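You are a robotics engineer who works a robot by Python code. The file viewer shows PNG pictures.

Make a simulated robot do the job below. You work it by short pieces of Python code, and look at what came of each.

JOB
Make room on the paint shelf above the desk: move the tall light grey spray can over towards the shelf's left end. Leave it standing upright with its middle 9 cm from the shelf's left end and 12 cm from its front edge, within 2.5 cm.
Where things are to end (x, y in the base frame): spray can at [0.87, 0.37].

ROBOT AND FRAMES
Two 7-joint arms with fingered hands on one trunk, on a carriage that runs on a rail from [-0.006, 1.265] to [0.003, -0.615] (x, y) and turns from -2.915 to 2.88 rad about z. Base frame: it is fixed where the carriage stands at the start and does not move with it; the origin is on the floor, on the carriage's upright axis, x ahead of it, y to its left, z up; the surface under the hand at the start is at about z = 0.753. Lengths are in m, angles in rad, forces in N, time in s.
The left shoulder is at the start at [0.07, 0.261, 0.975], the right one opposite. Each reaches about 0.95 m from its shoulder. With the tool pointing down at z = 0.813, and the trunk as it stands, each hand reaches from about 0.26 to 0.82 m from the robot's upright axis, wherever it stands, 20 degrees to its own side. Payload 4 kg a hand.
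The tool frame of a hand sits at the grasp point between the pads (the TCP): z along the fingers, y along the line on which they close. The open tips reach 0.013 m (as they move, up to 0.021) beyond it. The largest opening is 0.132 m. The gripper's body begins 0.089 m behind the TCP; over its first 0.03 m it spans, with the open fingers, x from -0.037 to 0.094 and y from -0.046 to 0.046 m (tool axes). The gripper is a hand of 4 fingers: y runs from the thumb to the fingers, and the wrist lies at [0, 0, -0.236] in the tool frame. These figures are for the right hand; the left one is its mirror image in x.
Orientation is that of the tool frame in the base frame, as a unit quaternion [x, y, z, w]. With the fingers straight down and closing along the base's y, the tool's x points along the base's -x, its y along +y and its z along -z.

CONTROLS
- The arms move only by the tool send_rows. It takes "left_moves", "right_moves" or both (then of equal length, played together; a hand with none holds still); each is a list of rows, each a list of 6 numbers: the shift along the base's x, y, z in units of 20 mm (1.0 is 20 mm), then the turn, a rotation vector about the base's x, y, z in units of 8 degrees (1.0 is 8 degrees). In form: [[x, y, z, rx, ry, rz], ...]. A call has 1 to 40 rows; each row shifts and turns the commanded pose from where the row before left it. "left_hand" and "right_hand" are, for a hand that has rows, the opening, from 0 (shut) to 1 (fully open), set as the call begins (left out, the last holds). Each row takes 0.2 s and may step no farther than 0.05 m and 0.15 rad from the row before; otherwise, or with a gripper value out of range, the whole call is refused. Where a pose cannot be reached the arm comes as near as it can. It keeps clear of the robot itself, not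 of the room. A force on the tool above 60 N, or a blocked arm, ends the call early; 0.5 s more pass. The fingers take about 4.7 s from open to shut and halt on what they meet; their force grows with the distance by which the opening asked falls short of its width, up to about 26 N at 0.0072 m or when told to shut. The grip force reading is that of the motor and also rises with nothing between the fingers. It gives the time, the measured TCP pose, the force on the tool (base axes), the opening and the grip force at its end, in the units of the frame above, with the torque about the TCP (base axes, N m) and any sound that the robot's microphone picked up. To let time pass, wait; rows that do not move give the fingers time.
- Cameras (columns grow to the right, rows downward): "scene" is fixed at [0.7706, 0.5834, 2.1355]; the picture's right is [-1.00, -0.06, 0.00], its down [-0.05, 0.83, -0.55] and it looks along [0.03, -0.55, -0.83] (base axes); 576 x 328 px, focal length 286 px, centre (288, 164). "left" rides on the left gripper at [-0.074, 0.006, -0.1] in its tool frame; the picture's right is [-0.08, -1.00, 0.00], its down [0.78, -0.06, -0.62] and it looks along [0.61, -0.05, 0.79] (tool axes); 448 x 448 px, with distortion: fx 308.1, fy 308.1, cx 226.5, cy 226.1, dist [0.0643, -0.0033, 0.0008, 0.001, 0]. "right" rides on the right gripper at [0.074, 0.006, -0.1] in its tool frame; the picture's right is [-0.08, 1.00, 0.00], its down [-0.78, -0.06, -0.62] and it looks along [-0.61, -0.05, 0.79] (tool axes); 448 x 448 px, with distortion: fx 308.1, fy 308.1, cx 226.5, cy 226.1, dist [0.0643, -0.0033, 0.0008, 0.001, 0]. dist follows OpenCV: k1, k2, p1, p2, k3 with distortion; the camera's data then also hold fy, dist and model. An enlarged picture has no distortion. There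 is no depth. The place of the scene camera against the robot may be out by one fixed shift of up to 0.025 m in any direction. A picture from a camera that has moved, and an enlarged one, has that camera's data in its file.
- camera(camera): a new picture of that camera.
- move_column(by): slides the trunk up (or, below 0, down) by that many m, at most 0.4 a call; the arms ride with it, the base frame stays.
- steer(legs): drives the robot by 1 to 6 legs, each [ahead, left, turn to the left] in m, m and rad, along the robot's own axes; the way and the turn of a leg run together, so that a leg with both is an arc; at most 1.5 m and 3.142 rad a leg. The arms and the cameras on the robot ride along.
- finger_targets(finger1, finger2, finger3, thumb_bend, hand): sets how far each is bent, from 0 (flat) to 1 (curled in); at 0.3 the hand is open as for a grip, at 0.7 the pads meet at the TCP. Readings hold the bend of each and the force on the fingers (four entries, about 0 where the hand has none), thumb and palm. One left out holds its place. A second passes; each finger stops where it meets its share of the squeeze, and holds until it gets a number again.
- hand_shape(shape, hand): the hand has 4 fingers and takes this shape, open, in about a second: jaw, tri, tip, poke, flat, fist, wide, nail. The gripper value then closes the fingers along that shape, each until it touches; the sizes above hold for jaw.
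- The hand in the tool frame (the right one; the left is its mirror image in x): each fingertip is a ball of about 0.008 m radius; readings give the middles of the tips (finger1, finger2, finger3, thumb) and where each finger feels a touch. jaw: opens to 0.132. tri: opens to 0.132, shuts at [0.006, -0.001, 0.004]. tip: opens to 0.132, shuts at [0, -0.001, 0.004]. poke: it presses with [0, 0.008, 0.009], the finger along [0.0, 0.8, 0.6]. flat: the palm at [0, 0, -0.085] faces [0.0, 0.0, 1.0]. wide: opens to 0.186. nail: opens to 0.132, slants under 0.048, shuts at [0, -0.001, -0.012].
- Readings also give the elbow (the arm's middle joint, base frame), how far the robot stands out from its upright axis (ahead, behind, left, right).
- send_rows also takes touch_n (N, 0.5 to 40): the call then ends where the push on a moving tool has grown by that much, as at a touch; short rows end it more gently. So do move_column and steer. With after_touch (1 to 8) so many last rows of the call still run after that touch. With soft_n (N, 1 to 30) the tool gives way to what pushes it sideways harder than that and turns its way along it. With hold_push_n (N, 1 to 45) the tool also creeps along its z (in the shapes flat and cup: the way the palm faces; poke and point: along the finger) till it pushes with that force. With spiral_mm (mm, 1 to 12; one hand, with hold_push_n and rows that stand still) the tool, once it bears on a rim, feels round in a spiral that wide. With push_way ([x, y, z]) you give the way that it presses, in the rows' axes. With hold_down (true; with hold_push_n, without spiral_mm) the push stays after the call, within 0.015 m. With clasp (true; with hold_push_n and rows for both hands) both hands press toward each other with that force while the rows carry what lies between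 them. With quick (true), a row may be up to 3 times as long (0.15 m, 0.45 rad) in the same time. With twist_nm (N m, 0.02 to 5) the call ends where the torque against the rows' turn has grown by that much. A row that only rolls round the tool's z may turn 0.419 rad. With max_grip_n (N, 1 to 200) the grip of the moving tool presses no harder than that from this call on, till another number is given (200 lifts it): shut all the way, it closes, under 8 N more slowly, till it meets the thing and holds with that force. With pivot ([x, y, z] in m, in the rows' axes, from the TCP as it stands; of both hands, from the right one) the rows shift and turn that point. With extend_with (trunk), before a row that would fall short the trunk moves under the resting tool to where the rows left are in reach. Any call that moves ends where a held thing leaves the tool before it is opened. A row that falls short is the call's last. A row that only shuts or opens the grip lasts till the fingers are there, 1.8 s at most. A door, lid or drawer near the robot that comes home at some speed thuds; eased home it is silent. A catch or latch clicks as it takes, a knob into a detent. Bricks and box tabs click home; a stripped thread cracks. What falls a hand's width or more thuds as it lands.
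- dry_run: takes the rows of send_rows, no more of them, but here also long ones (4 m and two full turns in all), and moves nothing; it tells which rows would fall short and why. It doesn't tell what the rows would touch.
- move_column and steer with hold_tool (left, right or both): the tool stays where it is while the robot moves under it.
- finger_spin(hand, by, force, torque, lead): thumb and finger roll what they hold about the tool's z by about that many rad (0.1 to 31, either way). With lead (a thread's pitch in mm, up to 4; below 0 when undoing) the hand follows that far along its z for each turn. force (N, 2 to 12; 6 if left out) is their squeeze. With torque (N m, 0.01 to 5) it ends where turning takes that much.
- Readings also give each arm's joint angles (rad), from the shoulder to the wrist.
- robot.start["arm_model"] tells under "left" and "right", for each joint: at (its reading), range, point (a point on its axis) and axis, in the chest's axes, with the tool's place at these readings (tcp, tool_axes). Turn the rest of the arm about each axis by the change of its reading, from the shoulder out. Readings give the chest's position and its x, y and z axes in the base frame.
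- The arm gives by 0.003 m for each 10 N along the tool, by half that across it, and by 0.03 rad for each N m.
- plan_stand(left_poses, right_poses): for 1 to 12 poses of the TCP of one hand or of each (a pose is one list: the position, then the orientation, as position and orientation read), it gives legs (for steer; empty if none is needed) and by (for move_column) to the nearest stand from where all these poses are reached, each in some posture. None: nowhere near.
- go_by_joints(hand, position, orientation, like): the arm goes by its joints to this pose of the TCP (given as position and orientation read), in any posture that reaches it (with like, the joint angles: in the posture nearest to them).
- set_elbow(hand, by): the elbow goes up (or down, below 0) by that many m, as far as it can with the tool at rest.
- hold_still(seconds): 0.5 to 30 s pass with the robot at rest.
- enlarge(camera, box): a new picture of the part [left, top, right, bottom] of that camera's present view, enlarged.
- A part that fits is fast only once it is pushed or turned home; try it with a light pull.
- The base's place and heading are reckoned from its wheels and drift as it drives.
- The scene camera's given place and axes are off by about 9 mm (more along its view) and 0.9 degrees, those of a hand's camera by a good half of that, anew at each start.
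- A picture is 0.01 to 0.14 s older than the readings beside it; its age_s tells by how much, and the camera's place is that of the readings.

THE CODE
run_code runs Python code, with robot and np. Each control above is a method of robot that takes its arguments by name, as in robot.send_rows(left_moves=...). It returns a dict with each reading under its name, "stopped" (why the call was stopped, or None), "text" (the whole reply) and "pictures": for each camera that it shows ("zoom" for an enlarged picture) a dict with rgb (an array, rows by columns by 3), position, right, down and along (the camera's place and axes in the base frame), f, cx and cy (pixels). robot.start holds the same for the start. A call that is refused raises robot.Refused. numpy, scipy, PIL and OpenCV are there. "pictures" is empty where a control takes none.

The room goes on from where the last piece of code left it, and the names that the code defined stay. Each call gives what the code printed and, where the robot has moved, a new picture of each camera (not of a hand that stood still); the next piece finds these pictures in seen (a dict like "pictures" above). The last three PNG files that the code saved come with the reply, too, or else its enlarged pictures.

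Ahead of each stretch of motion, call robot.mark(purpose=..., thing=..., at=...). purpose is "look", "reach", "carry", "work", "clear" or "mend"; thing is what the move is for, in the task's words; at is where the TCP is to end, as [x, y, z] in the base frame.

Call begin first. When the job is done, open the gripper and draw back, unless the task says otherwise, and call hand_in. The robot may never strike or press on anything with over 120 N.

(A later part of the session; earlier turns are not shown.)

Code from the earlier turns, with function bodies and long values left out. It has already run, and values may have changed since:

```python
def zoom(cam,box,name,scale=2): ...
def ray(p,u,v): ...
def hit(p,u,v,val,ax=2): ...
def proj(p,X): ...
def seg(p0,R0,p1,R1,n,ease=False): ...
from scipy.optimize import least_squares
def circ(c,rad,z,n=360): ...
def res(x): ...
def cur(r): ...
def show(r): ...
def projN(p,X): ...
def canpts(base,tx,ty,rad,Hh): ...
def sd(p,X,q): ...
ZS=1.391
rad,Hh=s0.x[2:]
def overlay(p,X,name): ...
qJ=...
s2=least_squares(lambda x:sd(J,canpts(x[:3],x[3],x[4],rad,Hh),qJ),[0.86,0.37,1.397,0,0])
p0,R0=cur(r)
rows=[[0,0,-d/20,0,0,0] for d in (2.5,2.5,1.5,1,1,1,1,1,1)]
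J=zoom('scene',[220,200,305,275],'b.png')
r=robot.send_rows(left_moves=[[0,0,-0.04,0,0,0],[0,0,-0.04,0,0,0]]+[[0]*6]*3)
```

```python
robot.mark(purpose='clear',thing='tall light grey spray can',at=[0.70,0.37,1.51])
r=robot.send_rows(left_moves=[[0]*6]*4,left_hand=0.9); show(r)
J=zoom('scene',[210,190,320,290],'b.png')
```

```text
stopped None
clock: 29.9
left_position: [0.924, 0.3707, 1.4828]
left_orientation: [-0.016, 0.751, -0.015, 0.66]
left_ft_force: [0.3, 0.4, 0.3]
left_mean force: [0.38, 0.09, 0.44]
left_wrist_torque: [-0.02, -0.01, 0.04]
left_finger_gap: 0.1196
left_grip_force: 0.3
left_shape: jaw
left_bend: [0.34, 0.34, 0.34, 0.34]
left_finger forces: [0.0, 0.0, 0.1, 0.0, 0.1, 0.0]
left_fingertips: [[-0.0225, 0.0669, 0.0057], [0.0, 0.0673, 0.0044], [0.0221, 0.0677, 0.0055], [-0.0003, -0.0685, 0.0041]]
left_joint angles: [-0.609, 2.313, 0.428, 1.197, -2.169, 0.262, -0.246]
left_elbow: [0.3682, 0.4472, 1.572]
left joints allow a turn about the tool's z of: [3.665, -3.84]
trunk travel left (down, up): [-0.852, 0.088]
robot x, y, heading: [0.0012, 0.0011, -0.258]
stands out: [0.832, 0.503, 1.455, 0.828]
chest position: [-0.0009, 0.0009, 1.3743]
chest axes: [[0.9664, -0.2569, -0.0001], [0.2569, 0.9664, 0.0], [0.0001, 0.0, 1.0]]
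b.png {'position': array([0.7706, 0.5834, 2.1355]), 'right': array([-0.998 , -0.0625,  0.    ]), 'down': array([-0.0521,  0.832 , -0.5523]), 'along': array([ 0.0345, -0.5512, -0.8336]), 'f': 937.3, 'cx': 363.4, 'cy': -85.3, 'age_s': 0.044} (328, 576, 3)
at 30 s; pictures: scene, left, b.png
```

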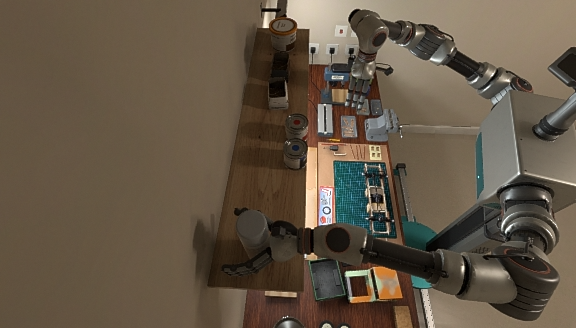

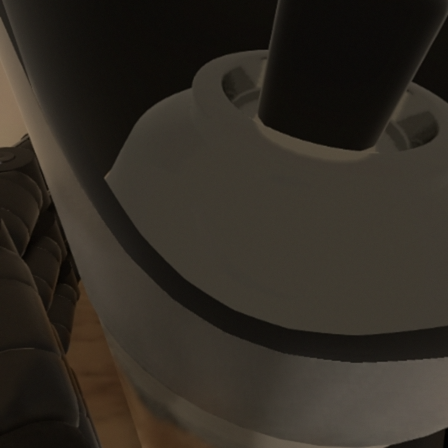

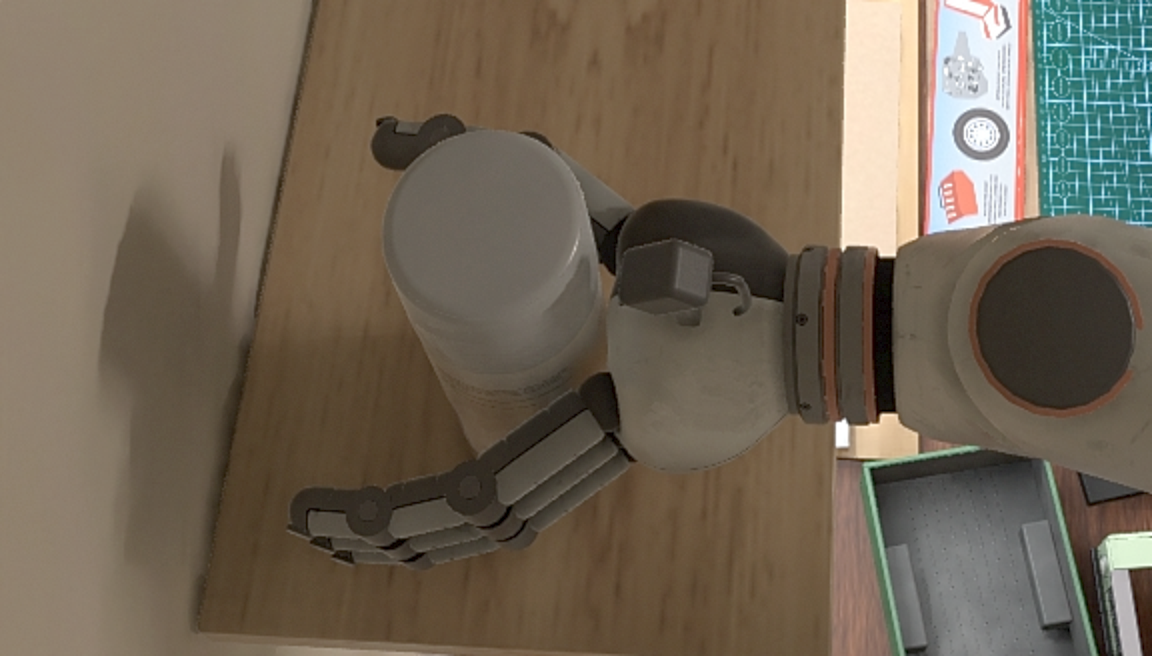

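```python
p0,R0=cur(r)
Pe=[0.70,0.37,1.51]
robot.mark(purpose='clear',thing='tall light grey spray can',at=Pe)
rows=seg(p0,R0,Pe,R0,10,ease=True)
d=robot.dry_run(left_moves=rows)['text']; print(d)
if d.startswith('every'):
    r=robot.send_rows(left_moves=rows); show(r)
J=zoom('scene',[200,195,320,300],'b.png')
H=zoom('left',[0,0,448,448],'a.png')
```

```text
every row is in reach
left fingertips at the last pose, as now bent (base frame): [[0.708, 0.436, 1.53], [0.704, 0.436, 1.507], [0.702, 0.436, 1.484], [0.703, 0.3, 1.513]]
stopped None
clock: 32.5
left_position: [0.7, 0.3688, 1.511]
left_orientation: [-0.015, 0.75, -0.015, 0.661]
left_ft_force: [-0.7, 0.5, 0.4]
left_wrist_torque: [-0.02, 0.0, -0.03]
left_finger_gap: 0.1196
left_grip_force: 0.0
left_shape: jaw
left_bend: [0.34, 0.34, 0.34, 0.34]
left_finger forces: [0.1, 0.1, 0.0, 0.0, 0.1, 0.0]
left_fingertips: [[-0.0225, 0.0669, 0.0057], [0.0, 0.0673, 0.0044], [0.0221, 0.0677, 0.0055], [-0.0003, -0.0685, 0.0041]]
left_joint angles: [0.377, 1.936, 0.024, 1.993, -2.208, 0.75, -0.433]
left_elbow: [0.2064, 0.5755, 1.5067]
left joints allow a turn about the tool's z of: [3.491, -3.665]
trunk travel left (down, up): [-0.852, 0.088]
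robot x, y, heading: [0.0012, 0.0011, -0.258]
stands out: [0.718, 0.503, 1.455, 0.828]
chest position: [-0.001, 0.0009, 1.3738]
chest axes: [[0.9664, -0.2569, 0.0], [0.2569, 0.9664, 0.0], [0.0, 0.0, 1.0]]
b.png {'position': array([0.7706, 0.5834, 2.1355]), 'right': array([-0.998 , -0.0625,  0.    ]), 'down': array([-0.0521,  0.832 , -0.5523]), 'along': array([ 0.0345, -0.5512, -0.8336]), 'f': 892.7, 'cx': 375.5, 'cy': -96.8, 'age_s': 0.028} (328, 576, 3)
a.png {'position': array([0.6092, 0.378 , 1.5961]), 'right': array([ 0.0149, -0.9929,  0.118 ]), 'down': array([-0.7088, -0.0937, -0.6992]), 'along': array([ 0.7053, -0.0732, -0.7051]), 'f': 317.7, 'cx': 226.7, 'cy': 226.2, 'age_s': 0.043} (448, 448, 3)
at 32 s; pictures: scene, left, b.png, a.png
```

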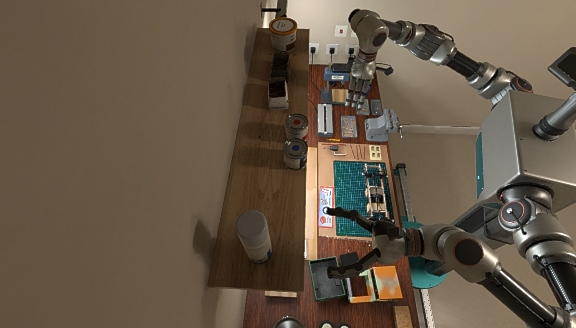

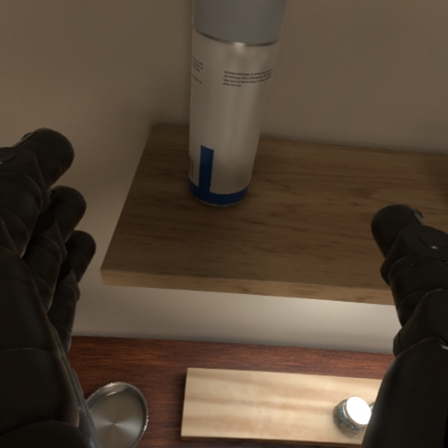

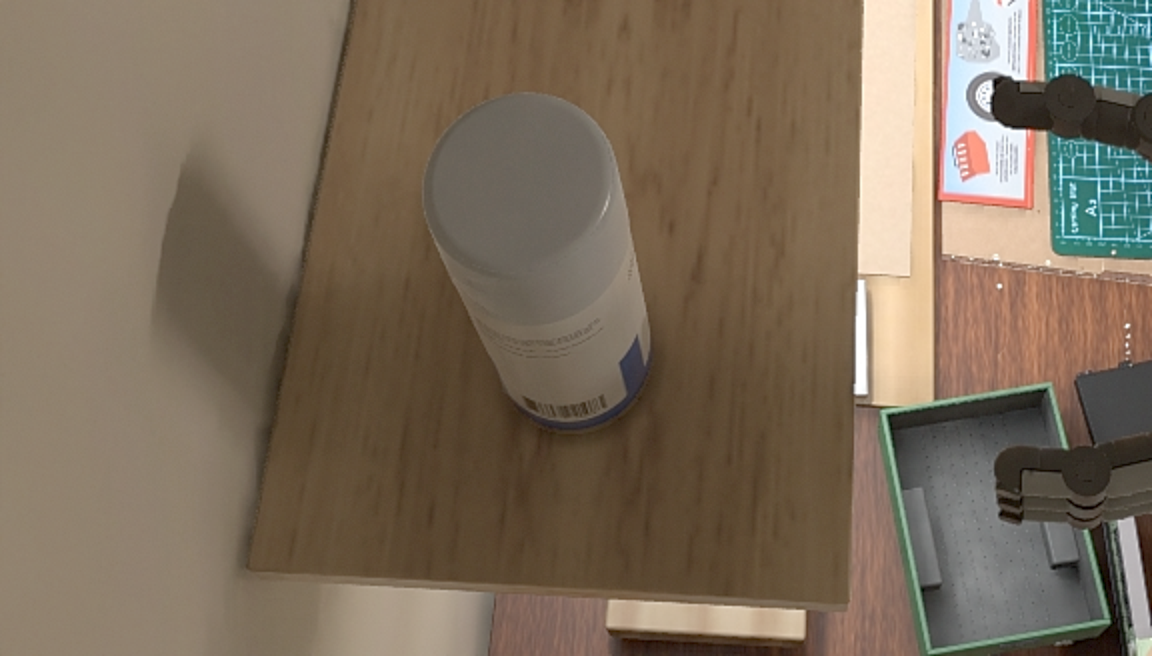

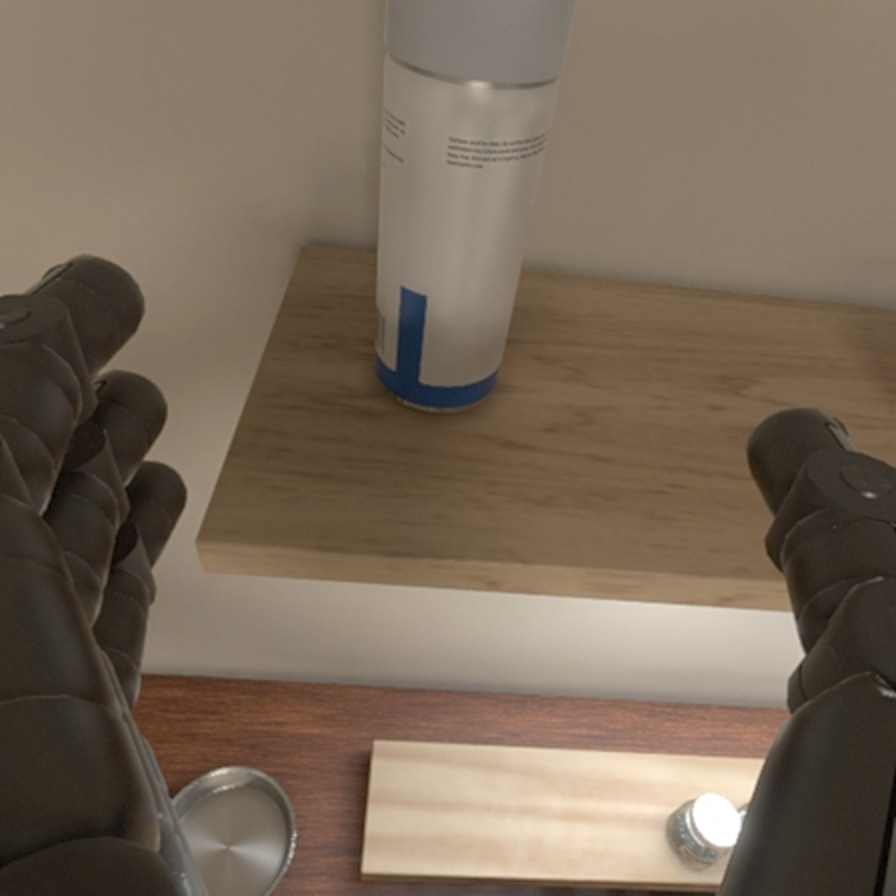

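```python
q=np.array([[424,190],[445,130],[525,92],[590,118],[615,165],[651,360],[635,405],[570,433],[520,410],[470,322]])/2
s=least_squares(lambda x:sd(J,canpts([x[0],x[1],ZS],0,0,rad,Hh),q),[0.86,0.37])
FL=hit(J,847/2,604/2,ZS); print('scene',s.x,FL,'from front',s.x[0]-FL[0],'from left',FL[1]-s.x[1])
c=hit(H,432/2,414/2,ZS)+[rad,0,0]; FL=hit(H,196/2,541/2,ZS); print('hand',c,FL,'from front',c[0]-FL[0],'from left',FL[1]-c[1])
Z=zoom('scene',[190,0,420,200],'a.png')
```

```text
scene [0.8585 0.3696] [0.7414 0.4574 1.391 ] from front 0.11714910632142905 from left 0.0877732374017014
hand [0.8713 0.3675 1.391 ] [0.754  0.4542 1.391 ] from front 0.11724210192703399 from left 0.08669050435547837
a.png {'position': array([0.7706, 0.5834, 2.1355]), 'right': array([-0.998 , -0.0625,  0.    ]), 'down': array([-0.0521,  0.832 , -0.5523]), 'along': array([ 0.0345, -0.5512, -0.8336]), 'f': 468.7, 'cx': 260.1, 'cy': 269.0, 'age_s': 0.028} (328, 576, 3)
at 32 s; pictures: a.png
```

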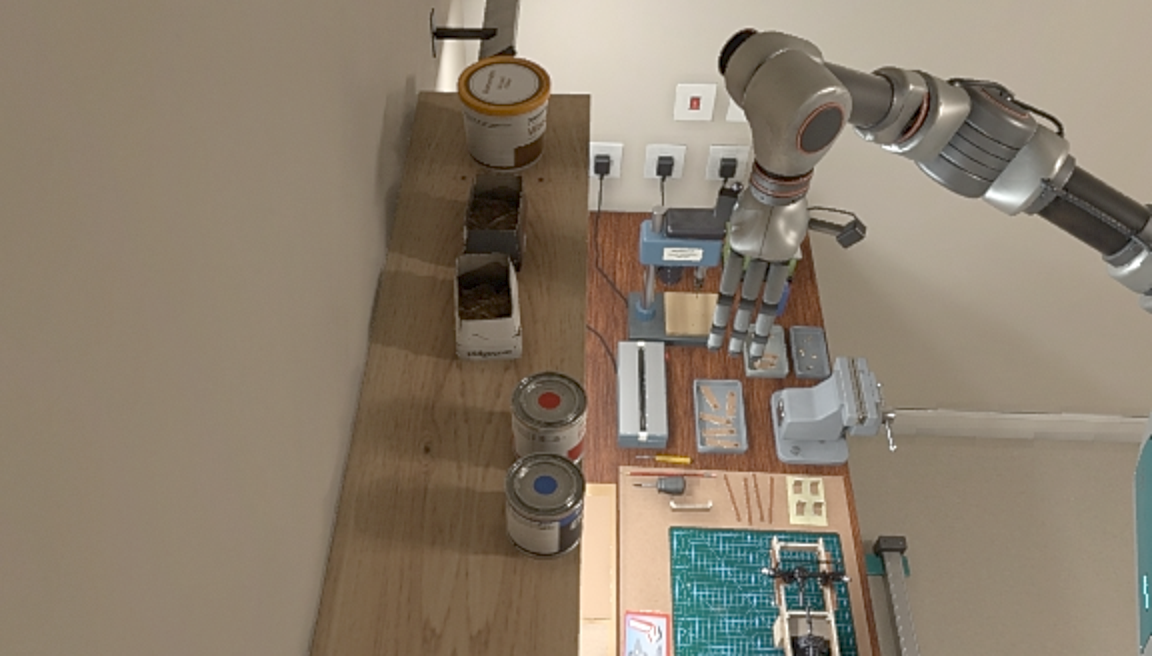

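Request:
hand_in()

```text
Handed in.
```

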